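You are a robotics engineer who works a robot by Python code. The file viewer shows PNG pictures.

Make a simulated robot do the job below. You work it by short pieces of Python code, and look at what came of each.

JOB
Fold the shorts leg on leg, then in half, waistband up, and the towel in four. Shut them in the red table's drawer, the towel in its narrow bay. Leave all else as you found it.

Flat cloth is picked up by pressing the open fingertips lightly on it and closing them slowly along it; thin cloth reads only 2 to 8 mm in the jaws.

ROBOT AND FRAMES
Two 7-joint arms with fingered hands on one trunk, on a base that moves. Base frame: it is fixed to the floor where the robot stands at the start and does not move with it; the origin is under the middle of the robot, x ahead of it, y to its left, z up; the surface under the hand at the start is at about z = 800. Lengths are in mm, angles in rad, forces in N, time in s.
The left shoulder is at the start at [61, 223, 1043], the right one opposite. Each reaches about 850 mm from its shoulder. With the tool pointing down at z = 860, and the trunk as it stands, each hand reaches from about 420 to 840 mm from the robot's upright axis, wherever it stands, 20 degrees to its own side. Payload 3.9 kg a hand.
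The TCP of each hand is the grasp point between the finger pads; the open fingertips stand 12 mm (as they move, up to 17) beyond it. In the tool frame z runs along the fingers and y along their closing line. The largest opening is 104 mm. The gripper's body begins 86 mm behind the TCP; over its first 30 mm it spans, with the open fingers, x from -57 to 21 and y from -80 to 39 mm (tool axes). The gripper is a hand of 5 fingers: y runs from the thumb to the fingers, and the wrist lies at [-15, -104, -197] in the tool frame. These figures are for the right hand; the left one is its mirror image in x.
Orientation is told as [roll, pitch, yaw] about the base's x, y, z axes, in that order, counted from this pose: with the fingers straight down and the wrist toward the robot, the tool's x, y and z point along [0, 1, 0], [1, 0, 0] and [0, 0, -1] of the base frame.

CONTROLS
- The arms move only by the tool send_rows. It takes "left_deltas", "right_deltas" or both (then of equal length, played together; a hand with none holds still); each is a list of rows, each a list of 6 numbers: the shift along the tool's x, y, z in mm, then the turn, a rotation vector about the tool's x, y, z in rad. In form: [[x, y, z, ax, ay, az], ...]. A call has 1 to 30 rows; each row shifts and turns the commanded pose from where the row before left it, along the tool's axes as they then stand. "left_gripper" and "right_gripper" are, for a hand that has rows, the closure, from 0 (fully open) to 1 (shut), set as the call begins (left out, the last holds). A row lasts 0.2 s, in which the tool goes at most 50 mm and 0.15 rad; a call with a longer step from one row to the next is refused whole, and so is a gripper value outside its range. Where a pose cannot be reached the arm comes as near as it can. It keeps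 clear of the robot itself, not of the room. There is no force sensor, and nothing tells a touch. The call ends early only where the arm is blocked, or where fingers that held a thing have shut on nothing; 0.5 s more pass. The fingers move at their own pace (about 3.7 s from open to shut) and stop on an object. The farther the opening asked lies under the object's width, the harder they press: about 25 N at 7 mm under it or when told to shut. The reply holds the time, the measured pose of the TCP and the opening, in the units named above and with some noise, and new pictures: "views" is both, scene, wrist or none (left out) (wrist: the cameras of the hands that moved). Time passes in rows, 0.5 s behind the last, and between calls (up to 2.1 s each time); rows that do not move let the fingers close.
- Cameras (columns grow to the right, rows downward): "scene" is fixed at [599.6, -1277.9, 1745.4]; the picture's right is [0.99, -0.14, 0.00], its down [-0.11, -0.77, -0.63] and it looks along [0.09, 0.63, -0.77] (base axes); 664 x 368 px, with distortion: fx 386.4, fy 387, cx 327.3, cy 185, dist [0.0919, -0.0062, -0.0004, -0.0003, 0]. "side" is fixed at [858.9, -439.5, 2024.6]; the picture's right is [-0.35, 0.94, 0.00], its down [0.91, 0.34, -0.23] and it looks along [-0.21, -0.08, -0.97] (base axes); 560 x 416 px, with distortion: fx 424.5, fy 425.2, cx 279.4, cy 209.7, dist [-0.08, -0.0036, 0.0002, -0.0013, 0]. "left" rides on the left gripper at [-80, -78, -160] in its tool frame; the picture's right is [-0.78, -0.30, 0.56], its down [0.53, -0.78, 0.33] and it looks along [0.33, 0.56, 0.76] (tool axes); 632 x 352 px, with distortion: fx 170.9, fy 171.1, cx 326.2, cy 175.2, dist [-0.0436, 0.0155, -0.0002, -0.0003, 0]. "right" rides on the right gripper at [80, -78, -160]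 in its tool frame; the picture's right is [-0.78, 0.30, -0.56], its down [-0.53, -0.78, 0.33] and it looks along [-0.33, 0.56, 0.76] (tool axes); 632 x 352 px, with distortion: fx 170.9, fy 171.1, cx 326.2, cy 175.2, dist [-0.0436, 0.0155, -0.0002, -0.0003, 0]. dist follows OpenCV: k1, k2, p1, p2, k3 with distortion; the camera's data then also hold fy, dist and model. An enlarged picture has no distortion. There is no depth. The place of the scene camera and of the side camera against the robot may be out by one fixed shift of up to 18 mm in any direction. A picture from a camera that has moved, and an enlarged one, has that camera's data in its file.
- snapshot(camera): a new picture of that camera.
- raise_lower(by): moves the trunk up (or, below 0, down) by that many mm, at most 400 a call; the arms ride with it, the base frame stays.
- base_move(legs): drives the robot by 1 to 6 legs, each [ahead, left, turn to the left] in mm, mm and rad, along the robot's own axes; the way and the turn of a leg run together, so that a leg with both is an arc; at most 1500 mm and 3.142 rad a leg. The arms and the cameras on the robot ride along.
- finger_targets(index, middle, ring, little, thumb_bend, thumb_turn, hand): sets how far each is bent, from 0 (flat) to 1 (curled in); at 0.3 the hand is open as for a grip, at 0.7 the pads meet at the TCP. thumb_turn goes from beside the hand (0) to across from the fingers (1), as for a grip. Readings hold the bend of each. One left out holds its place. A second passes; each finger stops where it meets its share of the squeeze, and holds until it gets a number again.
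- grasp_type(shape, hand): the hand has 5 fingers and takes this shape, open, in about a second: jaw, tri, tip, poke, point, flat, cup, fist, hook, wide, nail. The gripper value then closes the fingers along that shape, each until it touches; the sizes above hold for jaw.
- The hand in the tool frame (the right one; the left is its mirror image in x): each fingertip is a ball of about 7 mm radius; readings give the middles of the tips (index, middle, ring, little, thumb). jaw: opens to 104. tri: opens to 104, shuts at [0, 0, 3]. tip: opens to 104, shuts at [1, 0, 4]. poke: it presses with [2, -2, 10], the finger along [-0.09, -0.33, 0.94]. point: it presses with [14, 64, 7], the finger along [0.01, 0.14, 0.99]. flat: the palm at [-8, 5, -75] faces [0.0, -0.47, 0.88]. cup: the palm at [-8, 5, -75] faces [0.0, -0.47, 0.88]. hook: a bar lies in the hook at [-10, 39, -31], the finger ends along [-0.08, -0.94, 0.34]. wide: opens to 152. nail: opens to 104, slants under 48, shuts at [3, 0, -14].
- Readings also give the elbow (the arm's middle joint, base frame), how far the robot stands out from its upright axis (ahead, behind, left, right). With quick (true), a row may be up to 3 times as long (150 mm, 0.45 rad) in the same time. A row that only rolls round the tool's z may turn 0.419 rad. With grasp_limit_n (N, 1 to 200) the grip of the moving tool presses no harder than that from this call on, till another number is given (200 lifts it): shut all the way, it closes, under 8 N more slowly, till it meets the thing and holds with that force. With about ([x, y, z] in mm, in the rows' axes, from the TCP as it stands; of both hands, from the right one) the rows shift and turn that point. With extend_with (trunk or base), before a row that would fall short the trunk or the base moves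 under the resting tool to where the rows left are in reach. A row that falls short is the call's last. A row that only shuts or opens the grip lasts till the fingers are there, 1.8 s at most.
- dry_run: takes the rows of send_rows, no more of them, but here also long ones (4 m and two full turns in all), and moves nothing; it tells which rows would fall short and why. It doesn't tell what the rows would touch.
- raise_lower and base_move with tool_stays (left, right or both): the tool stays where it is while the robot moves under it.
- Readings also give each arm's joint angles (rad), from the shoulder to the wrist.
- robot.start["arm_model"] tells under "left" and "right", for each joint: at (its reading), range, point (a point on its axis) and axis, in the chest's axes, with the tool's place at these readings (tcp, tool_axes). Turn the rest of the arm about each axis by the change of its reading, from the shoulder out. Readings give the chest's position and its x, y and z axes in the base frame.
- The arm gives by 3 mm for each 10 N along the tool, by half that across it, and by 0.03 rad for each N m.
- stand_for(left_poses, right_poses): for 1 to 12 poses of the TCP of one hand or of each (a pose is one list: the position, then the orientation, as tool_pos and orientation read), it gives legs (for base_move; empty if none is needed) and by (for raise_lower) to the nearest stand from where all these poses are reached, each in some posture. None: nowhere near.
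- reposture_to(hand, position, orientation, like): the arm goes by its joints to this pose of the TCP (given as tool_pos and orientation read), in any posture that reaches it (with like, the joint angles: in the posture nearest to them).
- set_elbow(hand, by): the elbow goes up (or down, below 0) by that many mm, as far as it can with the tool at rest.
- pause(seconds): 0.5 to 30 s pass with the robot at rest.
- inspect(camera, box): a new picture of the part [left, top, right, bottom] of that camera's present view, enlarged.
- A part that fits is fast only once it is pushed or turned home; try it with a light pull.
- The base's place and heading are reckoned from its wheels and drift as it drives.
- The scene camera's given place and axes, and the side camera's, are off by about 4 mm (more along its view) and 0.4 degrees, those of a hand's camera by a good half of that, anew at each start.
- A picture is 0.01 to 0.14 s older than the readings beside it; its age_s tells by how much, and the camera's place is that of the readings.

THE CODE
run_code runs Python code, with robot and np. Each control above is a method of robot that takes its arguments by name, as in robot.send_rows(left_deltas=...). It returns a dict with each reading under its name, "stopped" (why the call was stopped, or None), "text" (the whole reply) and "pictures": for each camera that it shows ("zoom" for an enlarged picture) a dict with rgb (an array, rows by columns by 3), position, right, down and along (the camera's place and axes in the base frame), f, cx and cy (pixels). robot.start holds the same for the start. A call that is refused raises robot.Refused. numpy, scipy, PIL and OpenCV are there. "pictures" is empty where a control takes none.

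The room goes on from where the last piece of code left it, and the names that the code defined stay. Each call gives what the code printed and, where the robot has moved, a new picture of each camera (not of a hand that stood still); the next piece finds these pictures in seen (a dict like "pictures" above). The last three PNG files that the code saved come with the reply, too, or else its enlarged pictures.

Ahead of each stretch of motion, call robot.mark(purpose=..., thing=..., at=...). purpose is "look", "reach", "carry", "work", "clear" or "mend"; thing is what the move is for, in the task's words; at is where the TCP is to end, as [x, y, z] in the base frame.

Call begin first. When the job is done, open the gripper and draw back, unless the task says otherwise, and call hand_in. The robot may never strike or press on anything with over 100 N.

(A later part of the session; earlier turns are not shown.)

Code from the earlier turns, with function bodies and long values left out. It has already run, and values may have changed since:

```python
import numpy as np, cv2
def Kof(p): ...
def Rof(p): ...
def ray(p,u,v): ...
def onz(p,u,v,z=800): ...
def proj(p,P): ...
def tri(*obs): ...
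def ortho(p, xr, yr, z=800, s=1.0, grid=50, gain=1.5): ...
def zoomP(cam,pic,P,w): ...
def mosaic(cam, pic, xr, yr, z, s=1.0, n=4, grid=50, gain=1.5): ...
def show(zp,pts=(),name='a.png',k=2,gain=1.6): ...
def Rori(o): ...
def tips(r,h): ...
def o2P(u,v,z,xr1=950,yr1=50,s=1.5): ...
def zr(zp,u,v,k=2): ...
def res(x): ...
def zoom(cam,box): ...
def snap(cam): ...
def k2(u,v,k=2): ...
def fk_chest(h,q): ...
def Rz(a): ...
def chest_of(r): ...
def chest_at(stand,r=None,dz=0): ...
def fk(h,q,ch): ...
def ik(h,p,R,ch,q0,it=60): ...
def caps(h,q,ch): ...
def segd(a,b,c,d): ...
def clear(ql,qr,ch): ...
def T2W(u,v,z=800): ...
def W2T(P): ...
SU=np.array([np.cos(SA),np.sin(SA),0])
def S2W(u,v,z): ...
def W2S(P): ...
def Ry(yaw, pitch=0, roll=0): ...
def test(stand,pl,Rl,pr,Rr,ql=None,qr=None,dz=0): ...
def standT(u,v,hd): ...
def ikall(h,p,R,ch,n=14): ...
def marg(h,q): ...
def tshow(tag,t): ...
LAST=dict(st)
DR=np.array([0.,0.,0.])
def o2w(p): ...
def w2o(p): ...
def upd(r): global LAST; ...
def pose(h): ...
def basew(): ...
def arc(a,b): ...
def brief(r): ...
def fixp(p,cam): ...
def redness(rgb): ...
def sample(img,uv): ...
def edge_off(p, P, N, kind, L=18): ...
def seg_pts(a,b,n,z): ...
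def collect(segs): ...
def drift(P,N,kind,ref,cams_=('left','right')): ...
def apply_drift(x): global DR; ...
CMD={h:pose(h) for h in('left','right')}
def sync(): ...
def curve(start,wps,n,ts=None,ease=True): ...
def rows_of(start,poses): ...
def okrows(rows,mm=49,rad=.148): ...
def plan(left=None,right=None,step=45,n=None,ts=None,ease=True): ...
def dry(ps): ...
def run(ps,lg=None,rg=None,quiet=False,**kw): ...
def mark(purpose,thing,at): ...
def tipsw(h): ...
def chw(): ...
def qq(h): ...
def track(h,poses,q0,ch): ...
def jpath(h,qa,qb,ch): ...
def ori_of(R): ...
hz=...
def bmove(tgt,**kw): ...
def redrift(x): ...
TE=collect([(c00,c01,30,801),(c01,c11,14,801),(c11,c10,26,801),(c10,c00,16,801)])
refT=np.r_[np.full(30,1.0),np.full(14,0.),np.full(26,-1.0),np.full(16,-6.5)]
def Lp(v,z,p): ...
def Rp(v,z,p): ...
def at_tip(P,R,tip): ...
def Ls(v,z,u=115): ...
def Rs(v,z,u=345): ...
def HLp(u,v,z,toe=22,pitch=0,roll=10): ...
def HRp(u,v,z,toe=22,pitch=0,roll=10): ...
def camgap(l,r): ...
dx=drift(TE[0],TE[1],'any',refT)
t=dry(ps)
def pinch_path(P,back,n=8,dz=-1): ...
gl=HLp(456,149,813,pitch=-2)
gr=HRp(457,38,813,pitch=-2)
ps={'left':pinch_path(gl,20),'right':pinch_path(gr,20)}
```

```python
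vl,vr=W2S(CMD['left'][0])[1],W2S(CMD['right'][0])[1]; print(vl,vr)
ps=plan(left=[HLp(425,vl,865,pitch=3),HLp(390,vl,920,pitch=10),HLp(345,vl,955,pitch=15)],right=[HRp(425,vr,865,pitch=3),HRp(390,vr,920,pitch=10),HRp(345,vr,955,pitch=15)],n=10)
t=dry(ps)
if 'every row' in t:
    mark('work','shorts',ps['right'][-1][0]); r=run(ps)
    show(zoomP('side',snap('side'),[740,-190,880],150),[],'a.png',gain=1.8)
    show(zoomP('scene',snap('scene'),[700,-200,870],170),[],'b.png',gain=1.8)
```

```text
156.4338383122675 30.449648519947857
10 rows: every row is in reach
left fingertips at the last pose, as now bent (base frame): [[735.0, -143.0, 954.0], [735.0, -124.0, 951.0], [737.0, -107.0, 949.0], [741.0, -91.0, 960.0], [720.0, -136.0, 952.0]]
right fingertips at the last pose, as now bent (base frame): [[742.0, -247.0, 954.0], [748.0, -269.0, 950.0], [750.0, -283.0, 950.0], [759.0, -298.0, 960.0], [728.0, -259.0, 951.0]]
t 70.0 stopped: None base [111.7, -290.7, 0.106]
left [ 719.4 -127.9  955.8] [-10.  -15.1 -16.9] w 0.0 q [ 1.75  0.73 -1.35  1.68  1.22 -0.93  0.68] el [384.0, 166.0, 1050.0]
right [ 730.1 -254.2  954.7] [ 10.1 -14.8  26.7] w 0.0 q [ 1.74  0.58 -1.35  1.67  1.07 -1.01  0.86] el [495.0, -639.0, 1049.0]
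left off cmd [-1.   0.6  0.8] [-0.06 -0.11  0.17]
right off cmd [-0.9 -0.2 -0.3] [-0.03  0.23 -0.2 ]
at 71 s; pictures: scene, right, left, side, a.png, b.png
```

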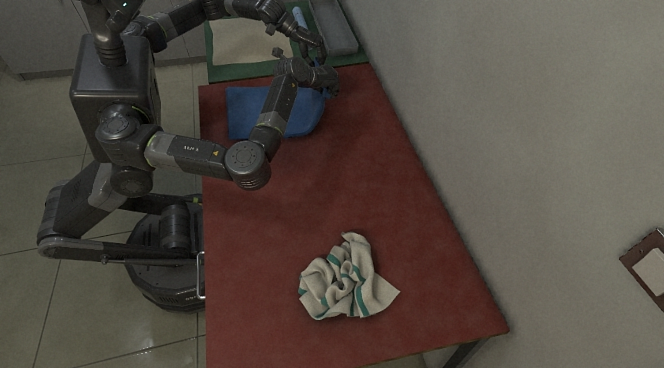

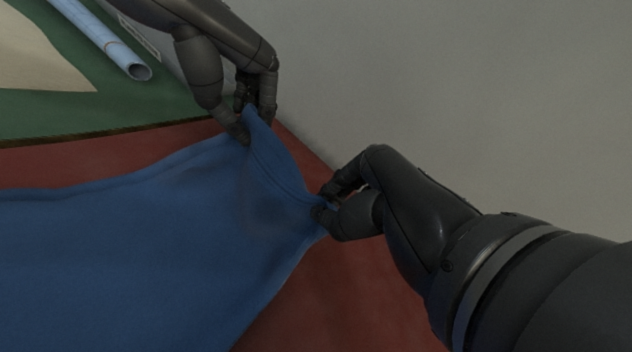

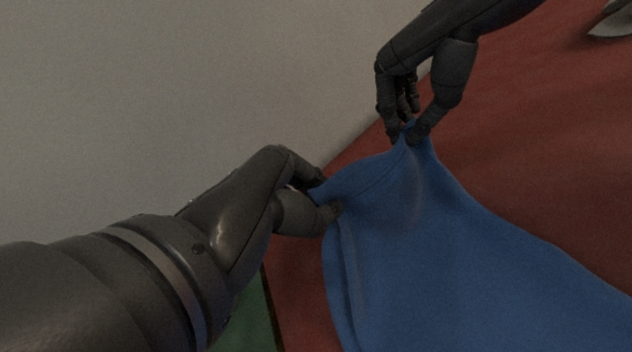

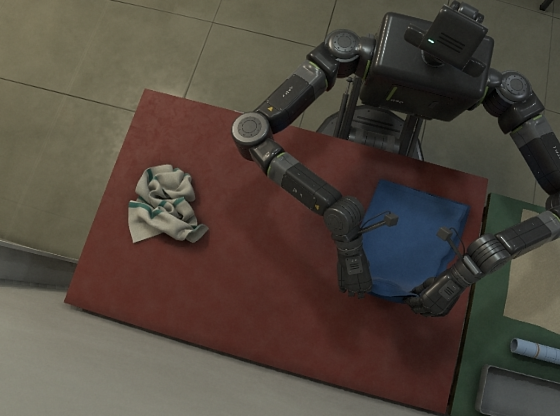

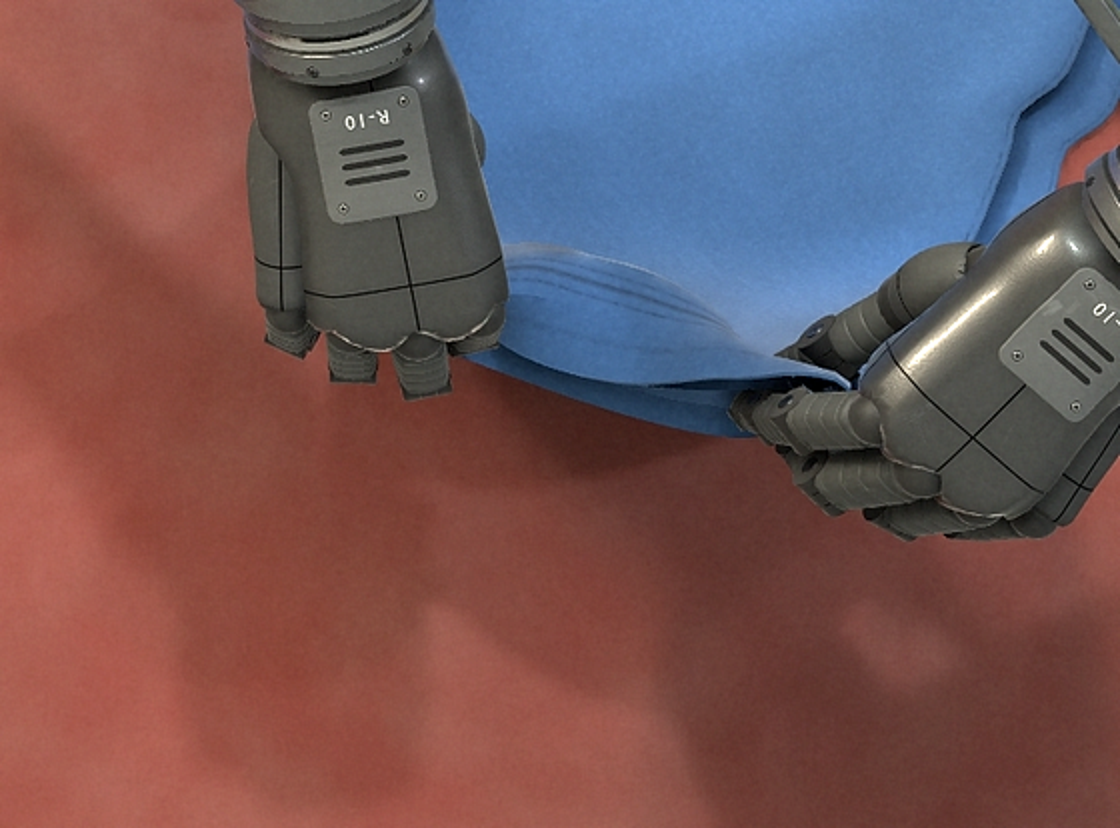

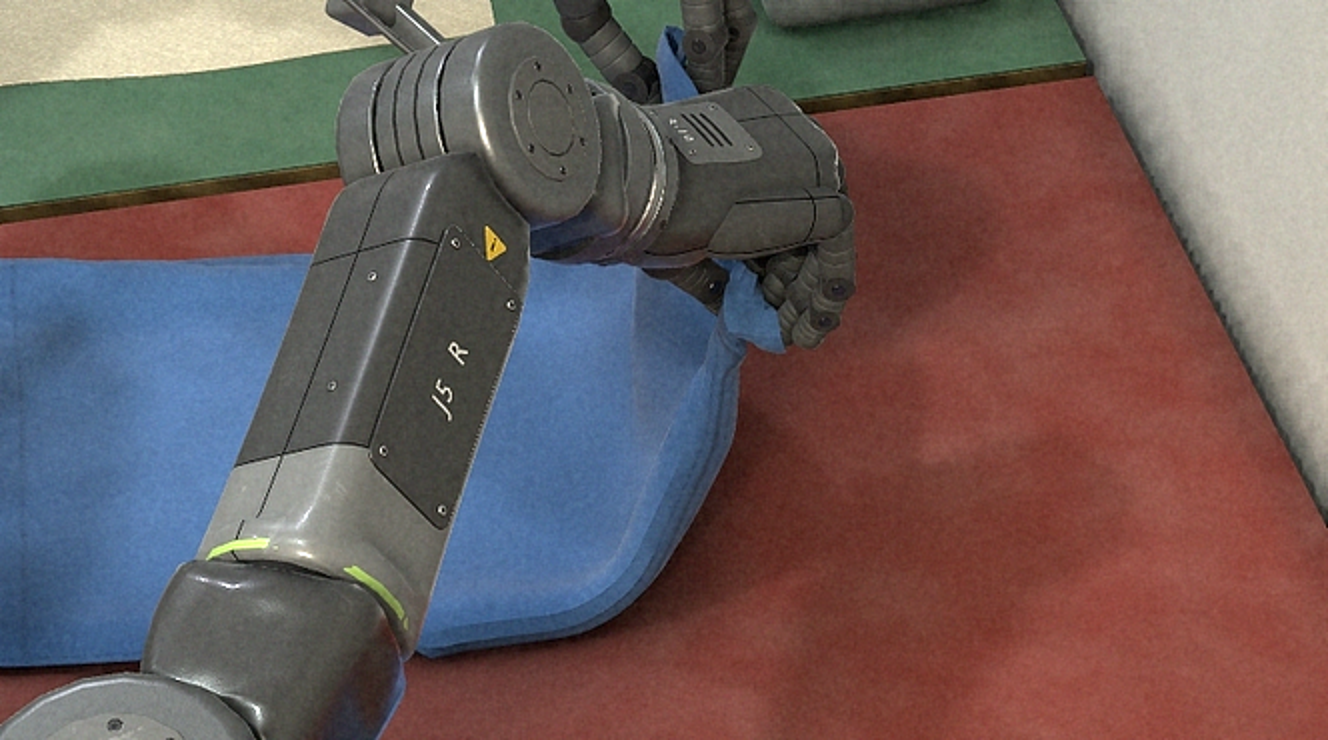

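```python
b=basew(); d=-225*SU
mark('work','shorts',CMD['right'][0]+d)
r=bmove([b[0]+d[0],b[1]+d[1],b[2]]); sync()
CEN=(450,-180)
dx=drift(TE[0],TE[1],'any',refT)
mosaic('side',snap('side'),(250,750),(-450,100),812,s=1.8,n=3).save('a.png')
show(zoomP('scene',snap('scene'),[520,-200,870],170),[],'b.png',gain=1.8)
```

```text
t 73.1 stopped: None base [-113.5, -313.2, 0.113]
left [ 492.2 -144.2  955.3] [-10.  -15.1 -16.6] w 0.0 q [ 1.75  0.72 -1.35  1.68  1.22 -0.93  0.68] el [154.0, 147.0, 1050.0]
right [ 503.8 -270.2  955.1] [ 10.  -14.9  27.1] w 0.0 q [ 1.76  0.58 -1.37  1.66  1.08 -1.    0.87] el [270.0, -657.0, 1053.0]
base T [-417.33 -310.96    0.  ] 6.549919185785048
left 12 [ 1.2  1.   0.6  0.8  0.4 -0.3  1.1  5.5 -1.1 -1.6 -2.9 -2. ]
right 17 [ 1.1  0.5  0.2  0.5  0.3 -0.3 -2.  -1.8 -3.   2.4 -2.2 -5.4 -2.6 -2.6 -2.6 -3.1 -2.2]
shift at (450, -180) [ 0.6  -2.44] turn deg 0.16937275726417683 rms 1.404994316105022
at 73 s; pictures: scene, right, left, side, a.png, b.png
```

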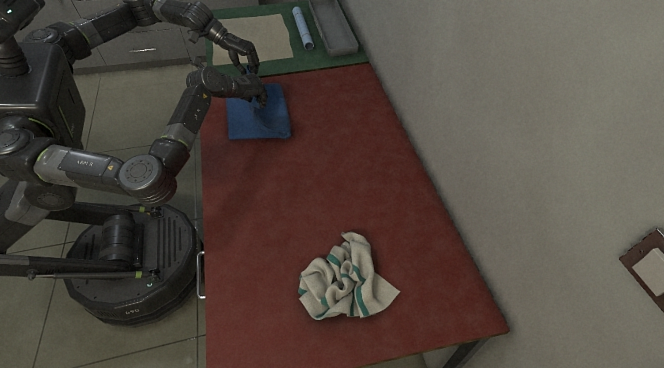

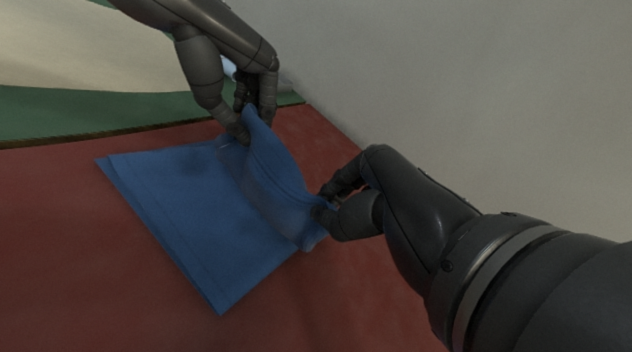

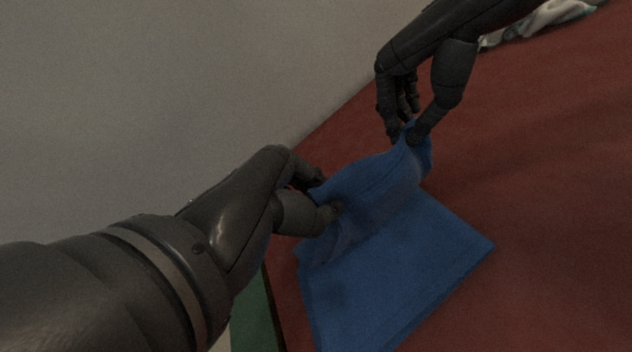

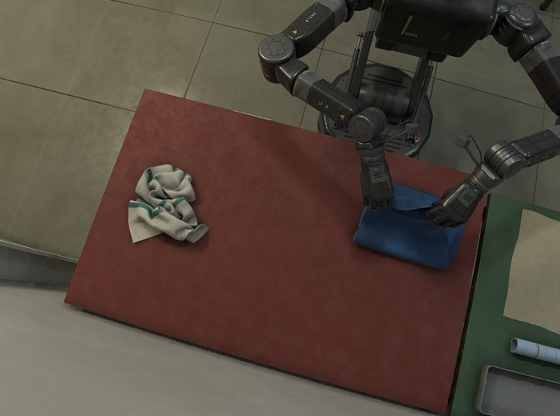

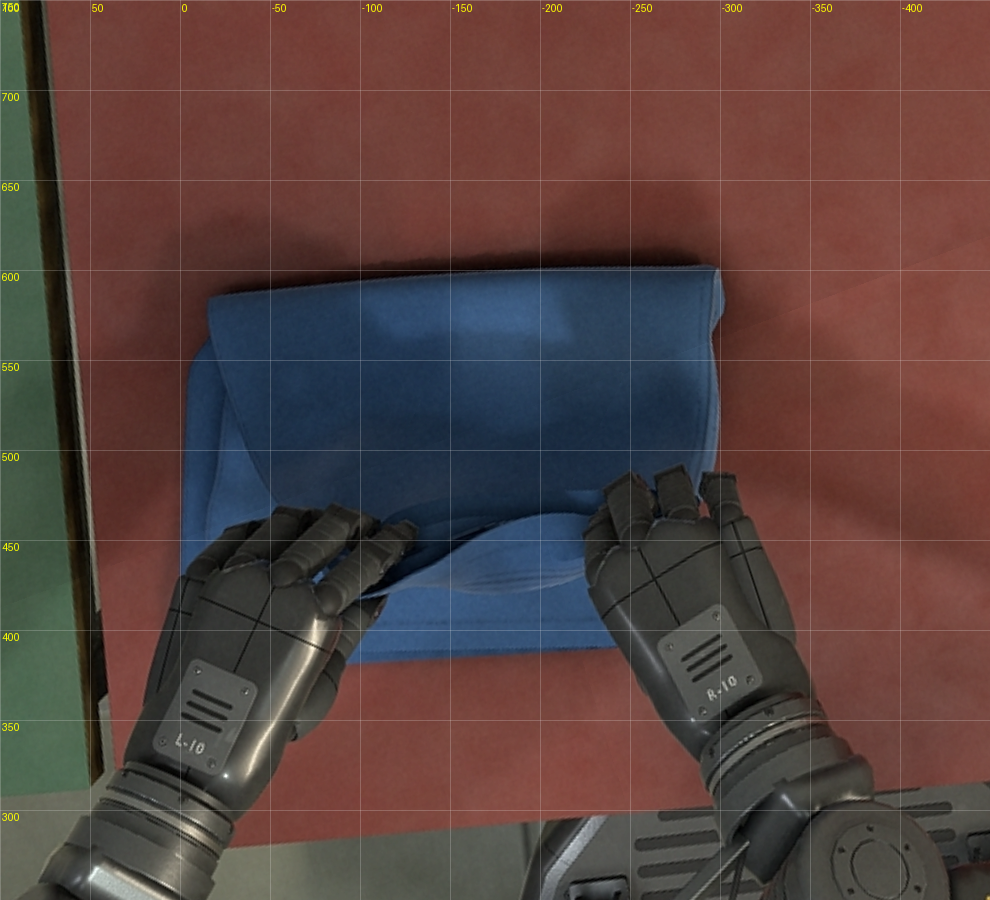

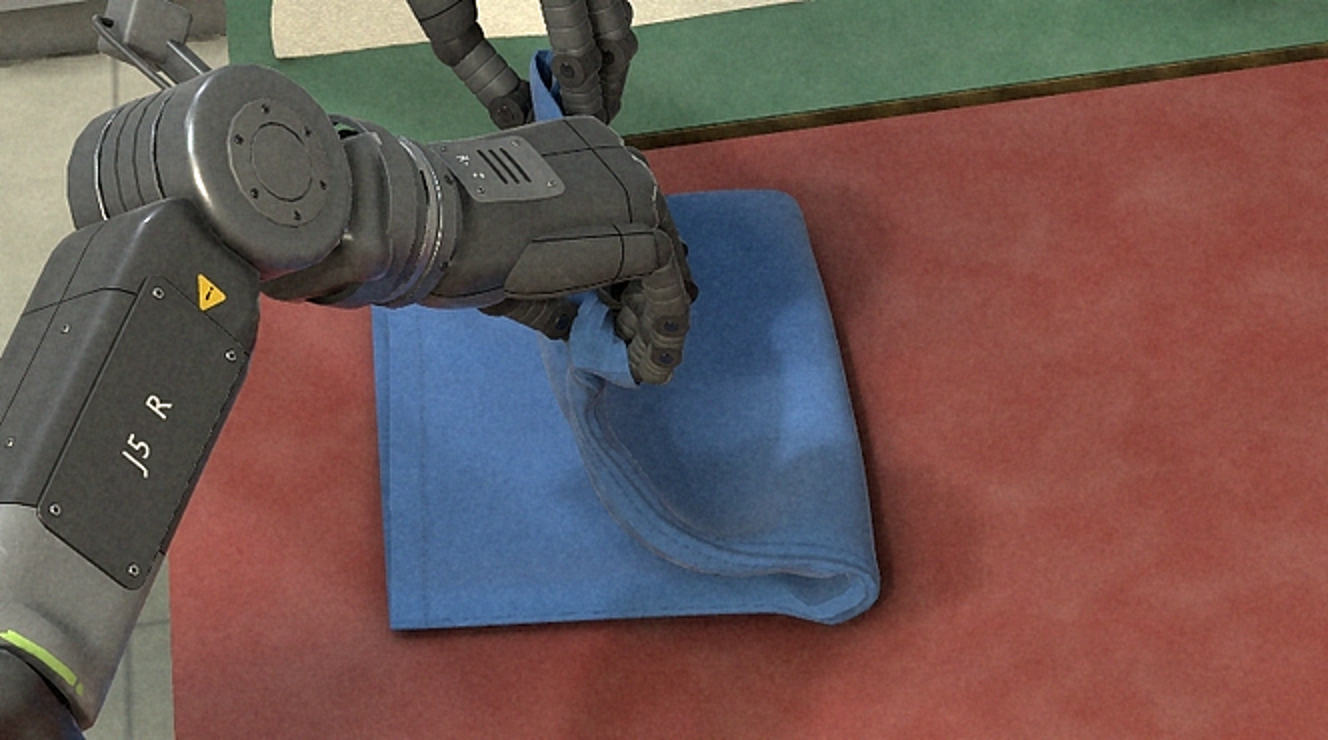

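```python
apply_drift(dx); sync()
print(W2S(CMD['left'][0]),W2S(CMD['right'][0]))
vl,vr=157,31
def both(pts,**kw): return plan(left=[HLp(u,vl,z,pitch=p) for u,z,p in pts],right=[HRp(u,vr,z,pitch=p) for u,z,p in pts],**kw)
ps=both([(160,995,15),(215,1022,15),(275,992,15)],n=9)
C0=dict(CMD)
for h in ps: CMD[h]=ps[h][-1]
ps2=both([(215,995,15),(165,965,20),(120,921,27)],n=9); CMD.update(C0)
ps={h:ps[h]+ps2[h] for h in ps}
t=dry(ps)
if 'every row' in t:
    mark('mend','shorts',ps['right'][-1][0]); r=run(ps)
    mosaic('side',snap('side'),(250,750),(-450,100),815,s=1.8,n=3).save('a.png')
    show(zoomP('scene',snap('scene'),[520,-200,870],170),[],'b.png',gain=1.8)
```

```text
[116.59 157.6  955.3 ] [117.91  31.1  955.1 ]
18 rows: every row is in reach
left fingertips at the last pose, as now bent (base frame): [[511.0, -163.0, 922.0], [509.0, -142.0, 917.0], [514.0, -124.0, 916.0], [516.0, -107.0, 926.0], [497.0, -155.0, 919.0]]
right fingertips at the last pose, as now bent (base frame): [[520.0, -264.0, 921.0], [523.0, -280.0, 917.0], [527.0, -298.0, 917.0], [533.0, -314.0, 926.0], [505.0, -274.0, 917.0]]
t 78.0 stopped: None base [-113.5, -313.2, 0.113]
left [ 496.6 -146.7  920.9] [-10.  -27.  -17.4] w 0.0 q [ 1.56  0.8  -1.32  1.79  0.89 -0.7   0.82] el [132.0, 164.0, 1006.0]
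right [ 507.2 -272.4  921.3] [  9.8 -26.8  26.7] w 0.0 q [ 1.59  0.65 -1.36  1.81  0.68 -0.85  1.06] el [258.0, -677.0, 1006.0]
left off cmd [ 0.5  0.1 -0.1] [ 0.03  0.01 -0.16]
right off cmd [0.4 0.  0.3] [-0.25  0.08 -0.15]
at 78 s; pictures: scene, right, left, side, a.png, b.png
```

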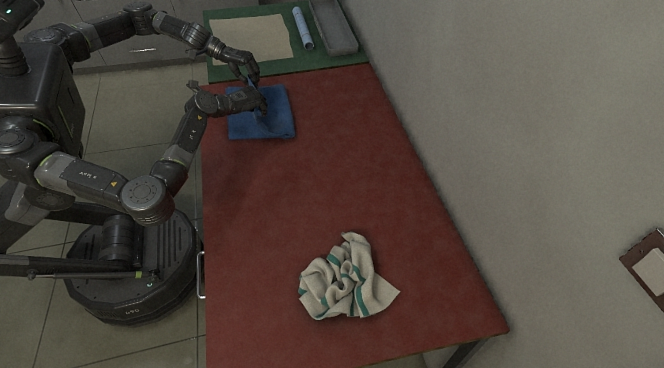

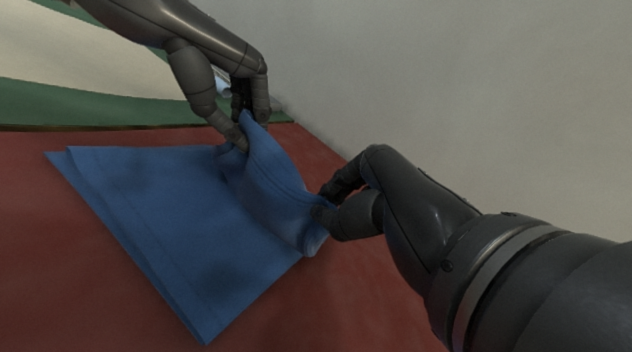

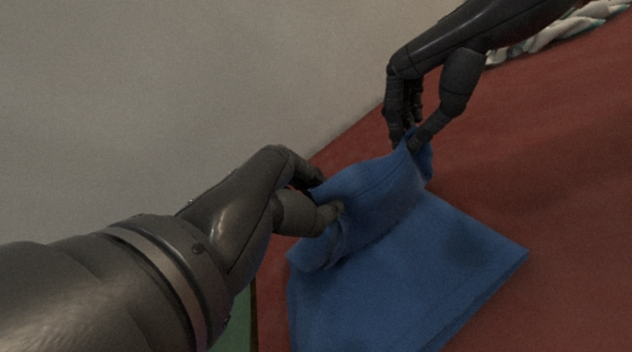

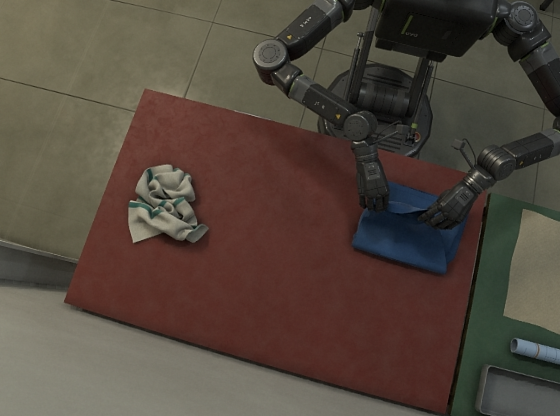

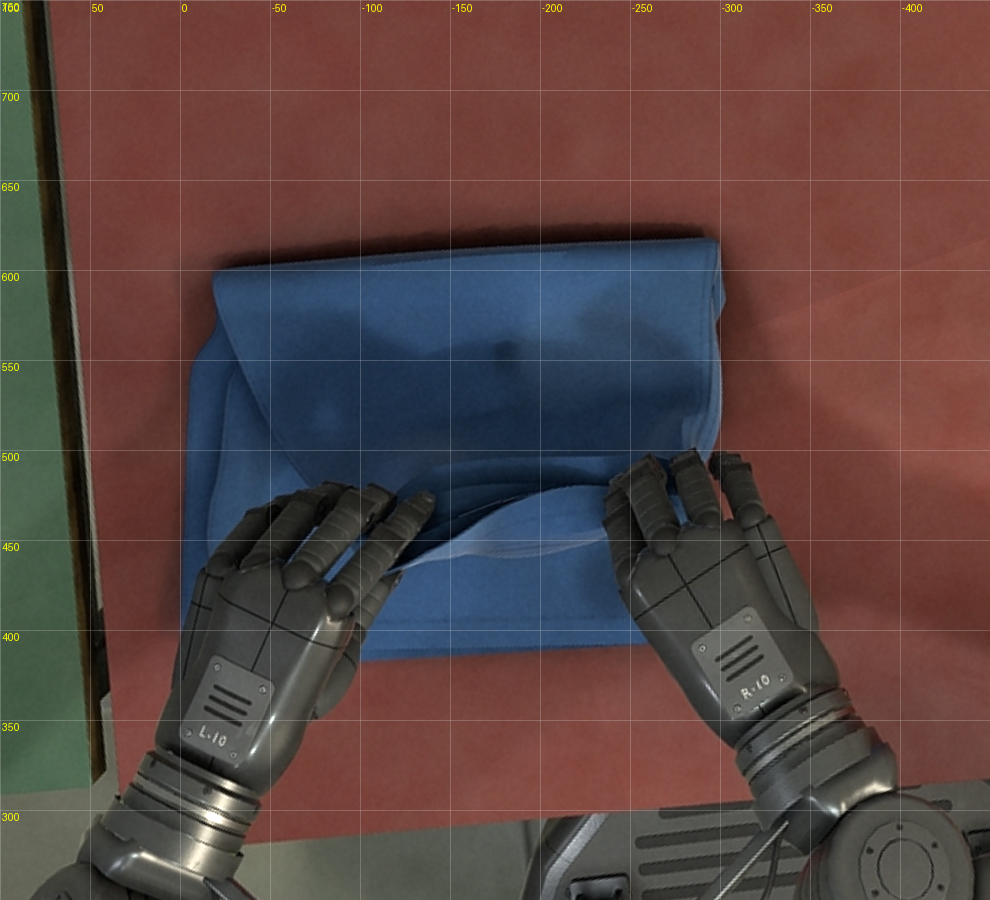

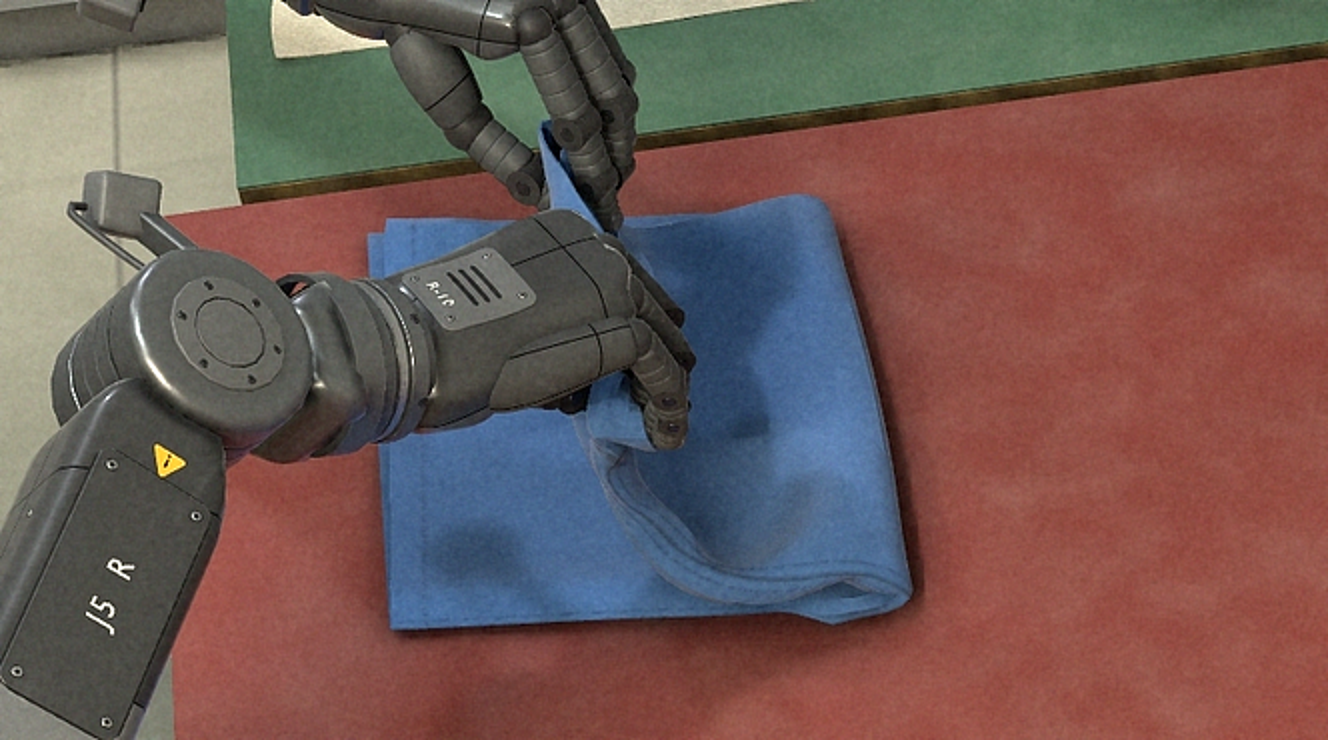

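```python
ps=both([(85,886,36),(58,856,43),(46,838,47)],n=8)
t=dry(ps)
if 'every row' in t:
    mark('work','shorts',ps['right'][-1][0]); r=run(ps)
    mosaic('side',snap('side'),(250,750),(-450,100),815,s=1.8,n=3).save('a.png')
    show(zoomP('scene',snap('scene'),[480,-200,830],130),[],'b.png',gain=1.8)
    hz('right',w=300,name='c.png')
```

```text
8 rows: every row is in reach
left fingertips at the last pose, as now bent (base frame): [[436.0, -168.0, 843.0], [436.0, -148.0, 836.0], [441.0, -131.0, 834.0], [441.0, -113.0, 842.0], [424.0, -162.0, 835.0]]
right fingertips at the last pose, as now bent (base frame): [[446.0, -271.0, 841.0], [451.0, -285.0, 836.0], [455.0, -304.0, 834.0], [458.0, -321.0, 842.0], [434.0, -278.0, 832.0]]
t 80.0 stopped: None base [-113.5, -313.2, 0.113]
left [ 422.6 -153.   838.7] [-10.2 -47.1 -17. ] w 0.0 q [ 0.83  0.89 -0.98  2.07 -0.16 -0.48  1.3 ] el [34.0, 175.0, 877.0]
right [ 434.1 -278.5  838.3] [  9.9 -47.   26.9] w 0.0 q [ 1.01  0.74 -1.23  2.08 -0.31 -0.75  1.46] el [185.0, -710.0, 878.0]
left off cmd [0.1 0.1 0.7] [-0.16 -0.05  0.08]
right off cmd [1.1 0.1 0.3] [-0.06 -0.01  0.11]
at 80 s; pictures: scene, right, left, side, a.png, b.png, c.png
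```

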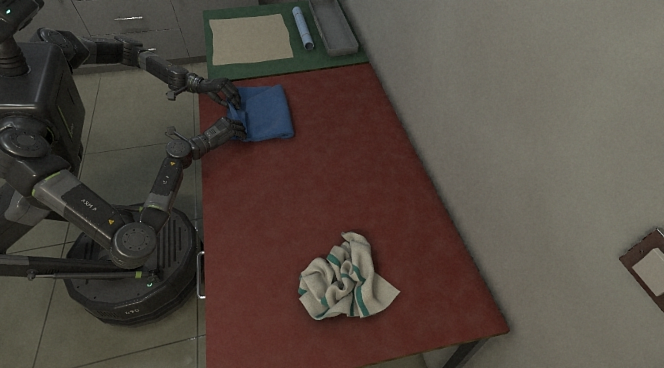

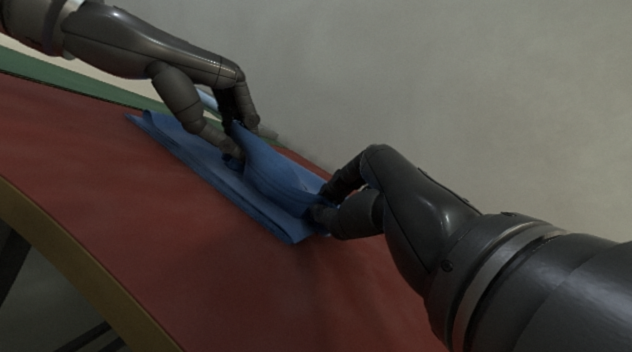

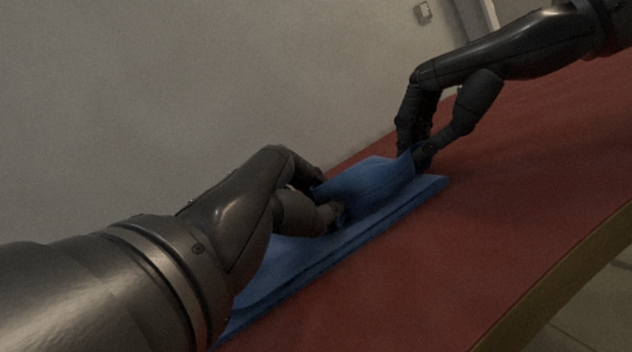

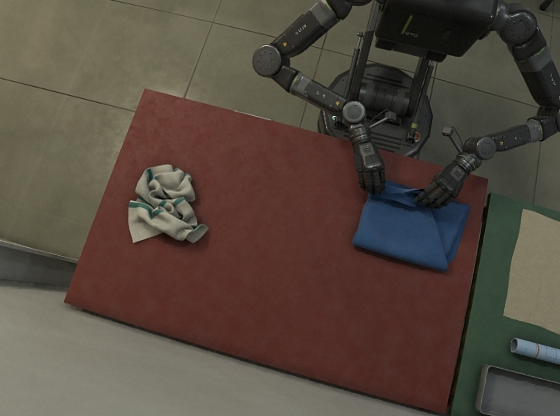

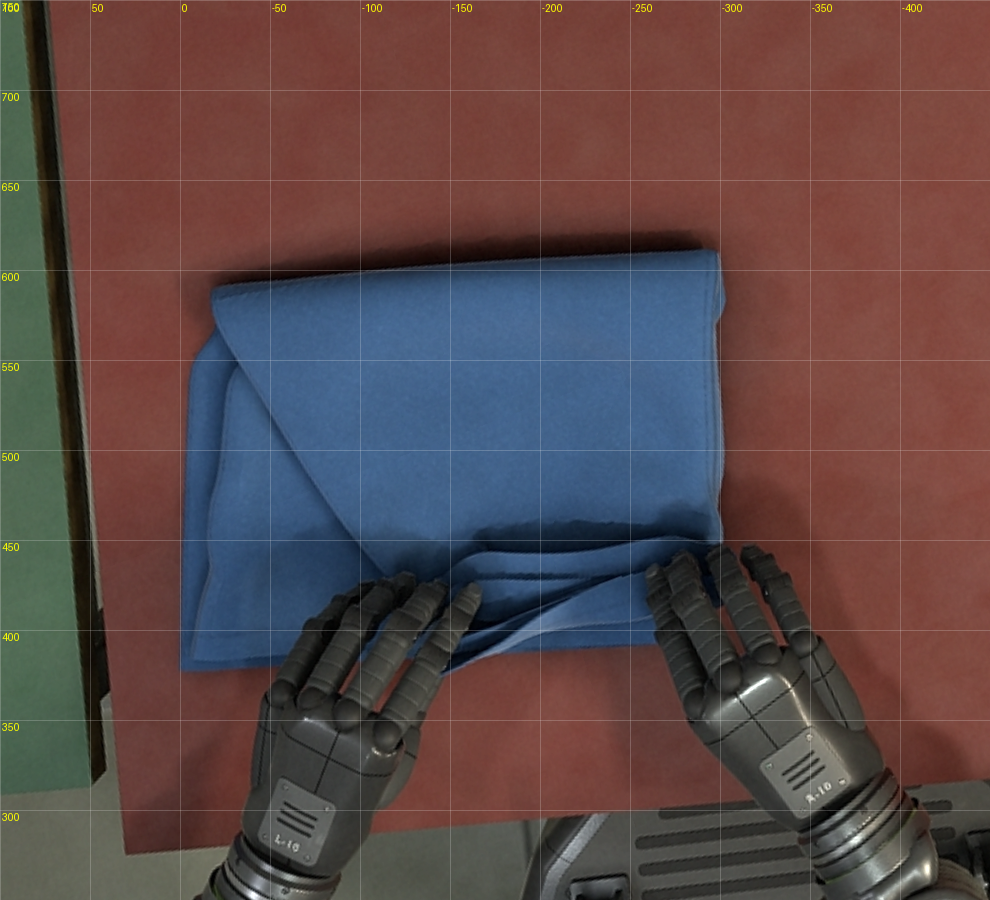

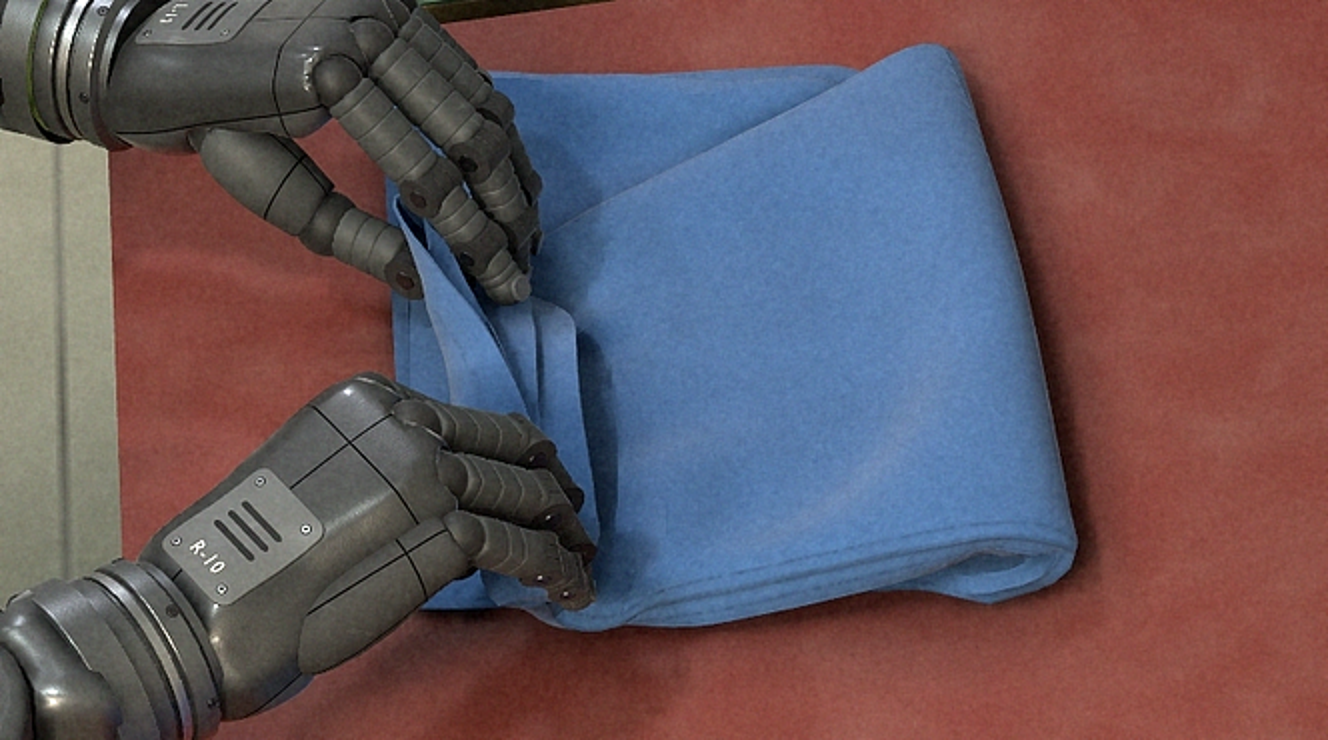

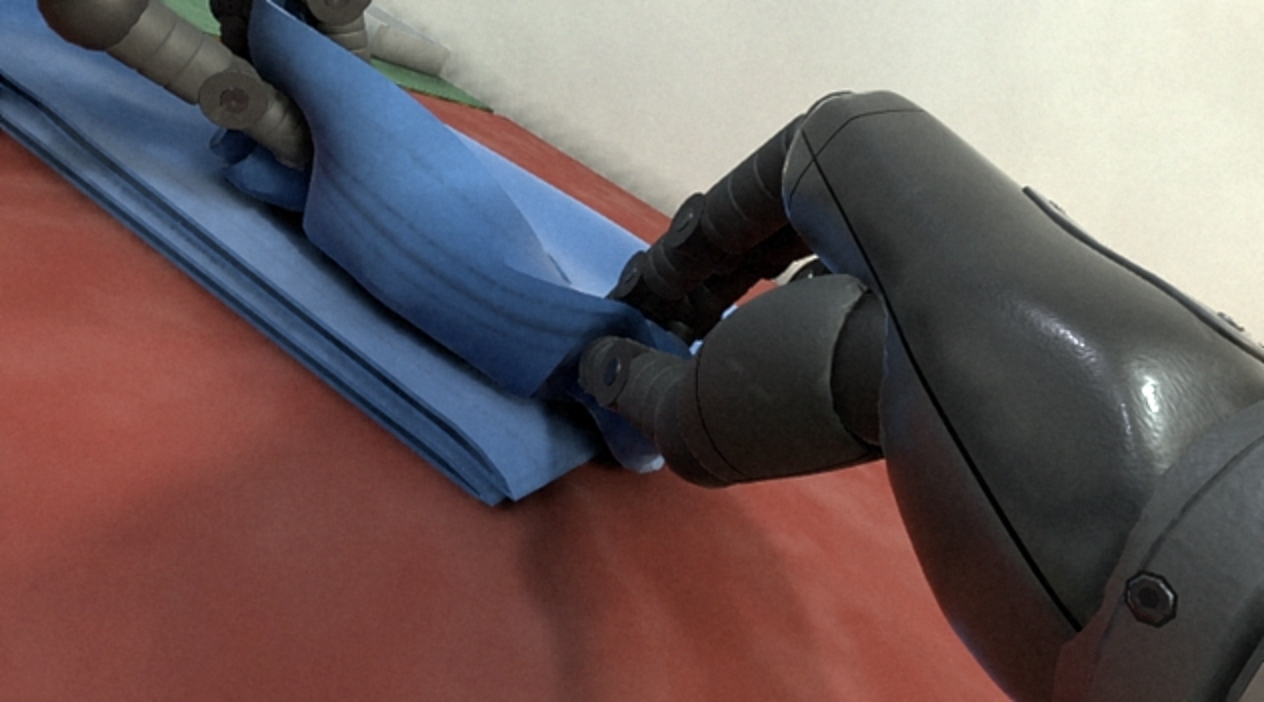

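```python
ps=both([(46,844,46),(47,858,40),(55,905,15)],ts=[3,6,11],n=11,ease=False)
t=dry(ps)
if 'every row' in t:
    mark('clear','shorts',ps['right'][-1][0]); r=run(ps,lg=.45,rg=.45)
    mosaic('side',snap('side'),(250,750),(-450,100),815,s=1.8,n=3).save('a.png')
    show(zoomP('scene',snap('scene'),[480,-200,830],130),[],'b.png',gain=1.8)
    show(zoomP('right',snap('right'),S2W(40,100,820),200),[],'c.png',gain=1.8)
```

```text
11 rows: every row is in reach
left fingertips at the last pose, as now bent (base frame): [[447.0, -168.0, 904.0], [443.0, -147.0, 900.0], [448.0, -129.0, 899.0], [452.0, -113.0, 910.0], [433.0, -161.0, 904.0]]
right fingertips at the last pose, as now bent (base frame): [[455.0, -270.0, 902.0], [459.0, -285.0, 899.0], [461.0, -304.0, 900.0], [469.0, -319.0, 910.0], [441.0, -279.0, 902.0]]
t 83.0 stopped: None base [-113.5, -313.2, 0.113]
left [ 431.2 -152.8  904.7] [-10.2 -14.7 -17. ] w 57.1 q [ 1.59  0.84 -1.3   1.95  1.03 -0.96  0.84] el [125.0, 172.0, 1012.0]
right [ 442.6 -277.8  904.9] [  9.9 -14.7  26.8] w 56.4 q [ 1.62  0.66 -1.34  1.94  0.88 -1.08  1.06] el [258.0, -680.0, 1014.0]
left off cmd [-0.2 -0.5 -0.3] [-0.1   0.32  0.18]
right off cmd [ 0.6  0.1 -0.1] [-0.2   0.21  0.04]
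at 83 s; pictures: scene, right, left, side, a.png, b.png, c.png
```

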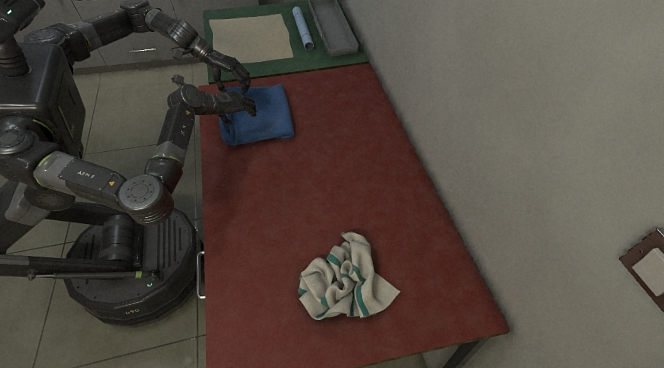

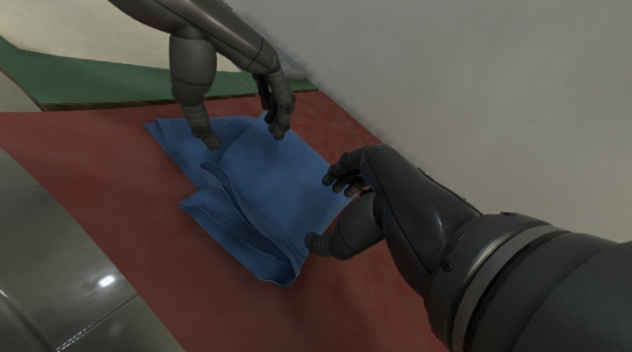

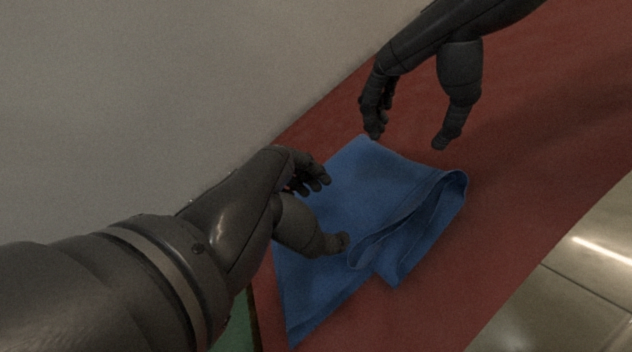

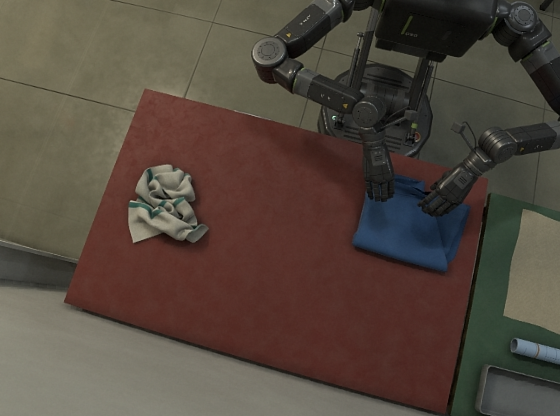

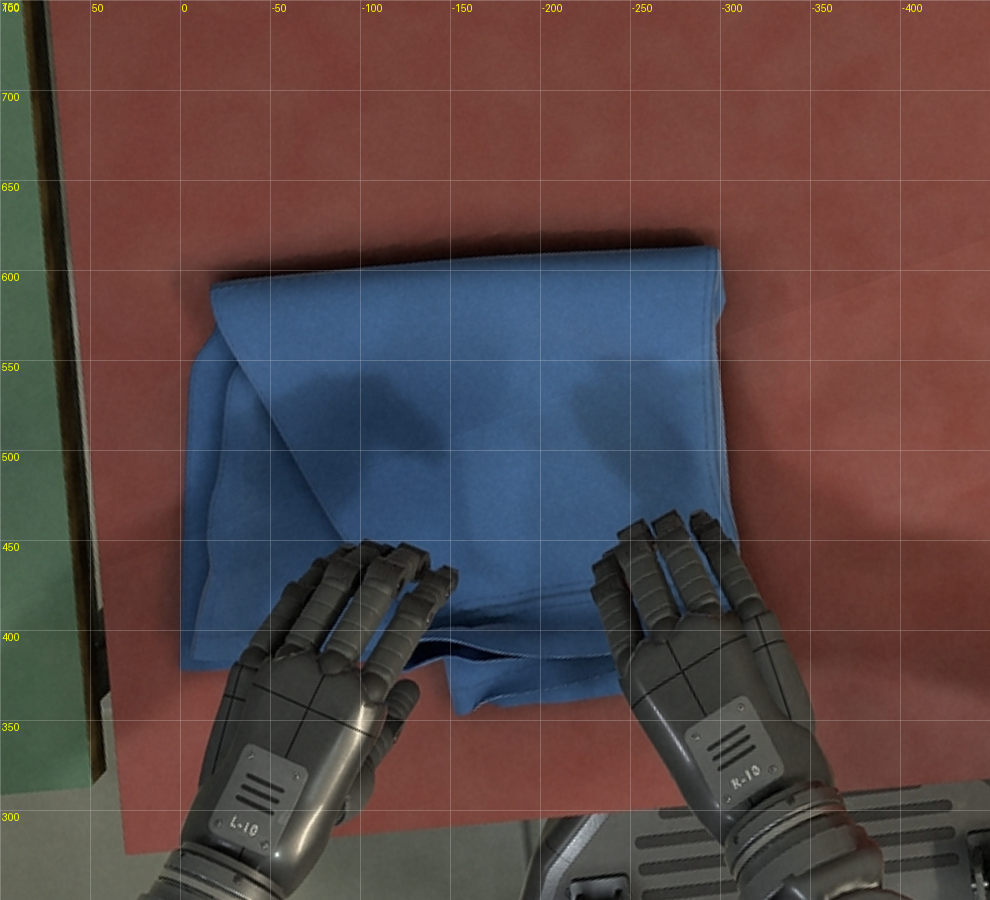

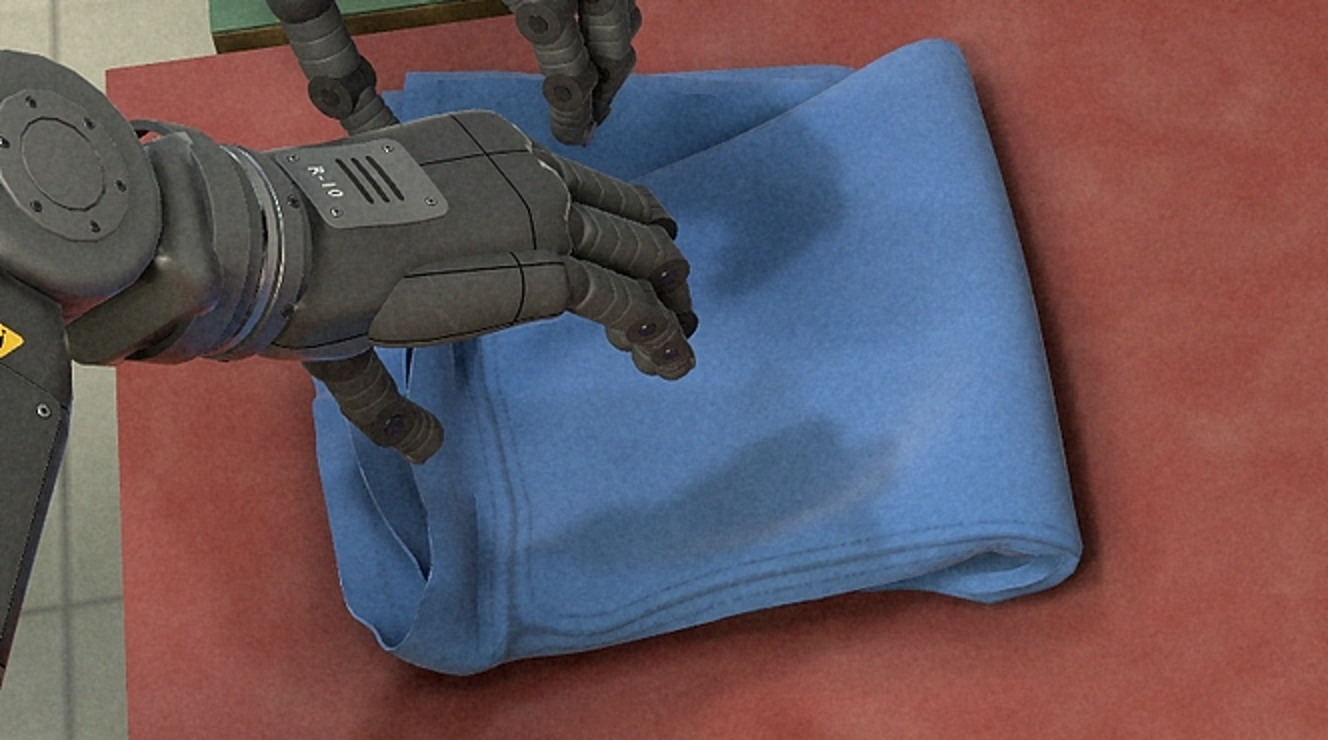

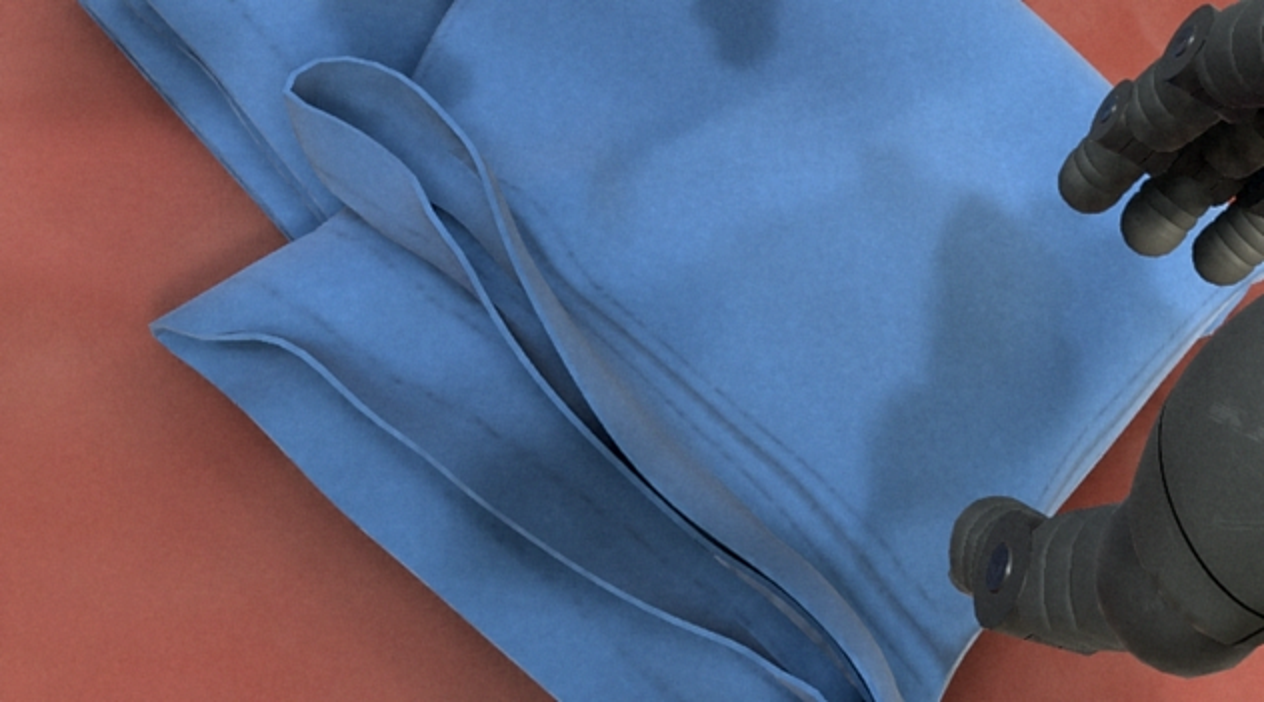

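```python
ml=np.array(LAST['left_fingertips'][1]); mr=np.array(LAST['right_fingertips'][1])
def LT(u,z,p=-10): return at_tip(S2W(u,150,z),HLp(0,0,0,pitch=p)[1],ml)
def RT(u,z,p=-10): return at_tip(S2W(u,30,z),HRp(0,0,0,pitch=p)[1],mr)
pts=[(92,865,-2),(80,832,-10),(55,826,-12),(15,824,-12),(-12,820,-12),(-28,835,-8),(-30,930,0)]
ps=plan(left=[LT(*p) for p in pts],right=[RT(*p) for p in pts],ts=[3,5.5,7.5,10.5,12.5,14,18],n=18,ease=False)
t=dry(ps)
if 'every row' in t:
    mark('work','shorts',ps['right'][-1][0]); r=run(ps)
    mosaic('side',snap('side'),(250,750),(-450,100),815,s=1.8,n=3).save('a.png')
    show(zoomP('scene',snap('scene'),[480,-200,830],130),[],'b.png',gain=1.8)
    show(zoomP('right',snap('right'),S2W(40,100,820),200),[],'c.png',gain=1.8)
```

```text
18 rows: every row is in reach
left fingertips at the last pose, as now bent (base frame): [[349.0, -185.0, 932.0], [354.0, -169.0, 929.0], [359.0, -152.0, 930.0], [366.0, -137.0, 940.0], [281.0, -158.0, 932.0]]
right fingertips at the last pose, as now bent (base frame): [[356.0, -273.0, 933.0], [364.0, -288.0, 930.0], [371.0, -303.0, 931.0], [381.0, -318.0, 940.0], [294.0, -312.0, 932.0]]
t 87.0 stopped: None base [-113.5, -313.2, 0.113]
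left [ 309.6 -165.6  935.8] [-10.1  -0.2 -17.2] w 57.4 q [ 1.77  0.88 -1.29  2.21  1.33 -1.29  1.01] el [115.0, 181.0, 1055.0]
right [ 320.6 -294.   935.8] [ 9.7  0.2 26.6] w 56.6 q [ 1.77  0.66 -1.29  2.18  1.22 -1.41  1.23] el [259.0, -680.0, 1057.0]
left off cmd [-0.1  0.2  0.3] [-0.15 -0.19  0.06]
right off cmd [ 0.3 -0.5 -0.2] [-0.39  0.06 -0.17]
at 87 s; pictures: scene, right, left, side, a.png, b.png, c.png
```

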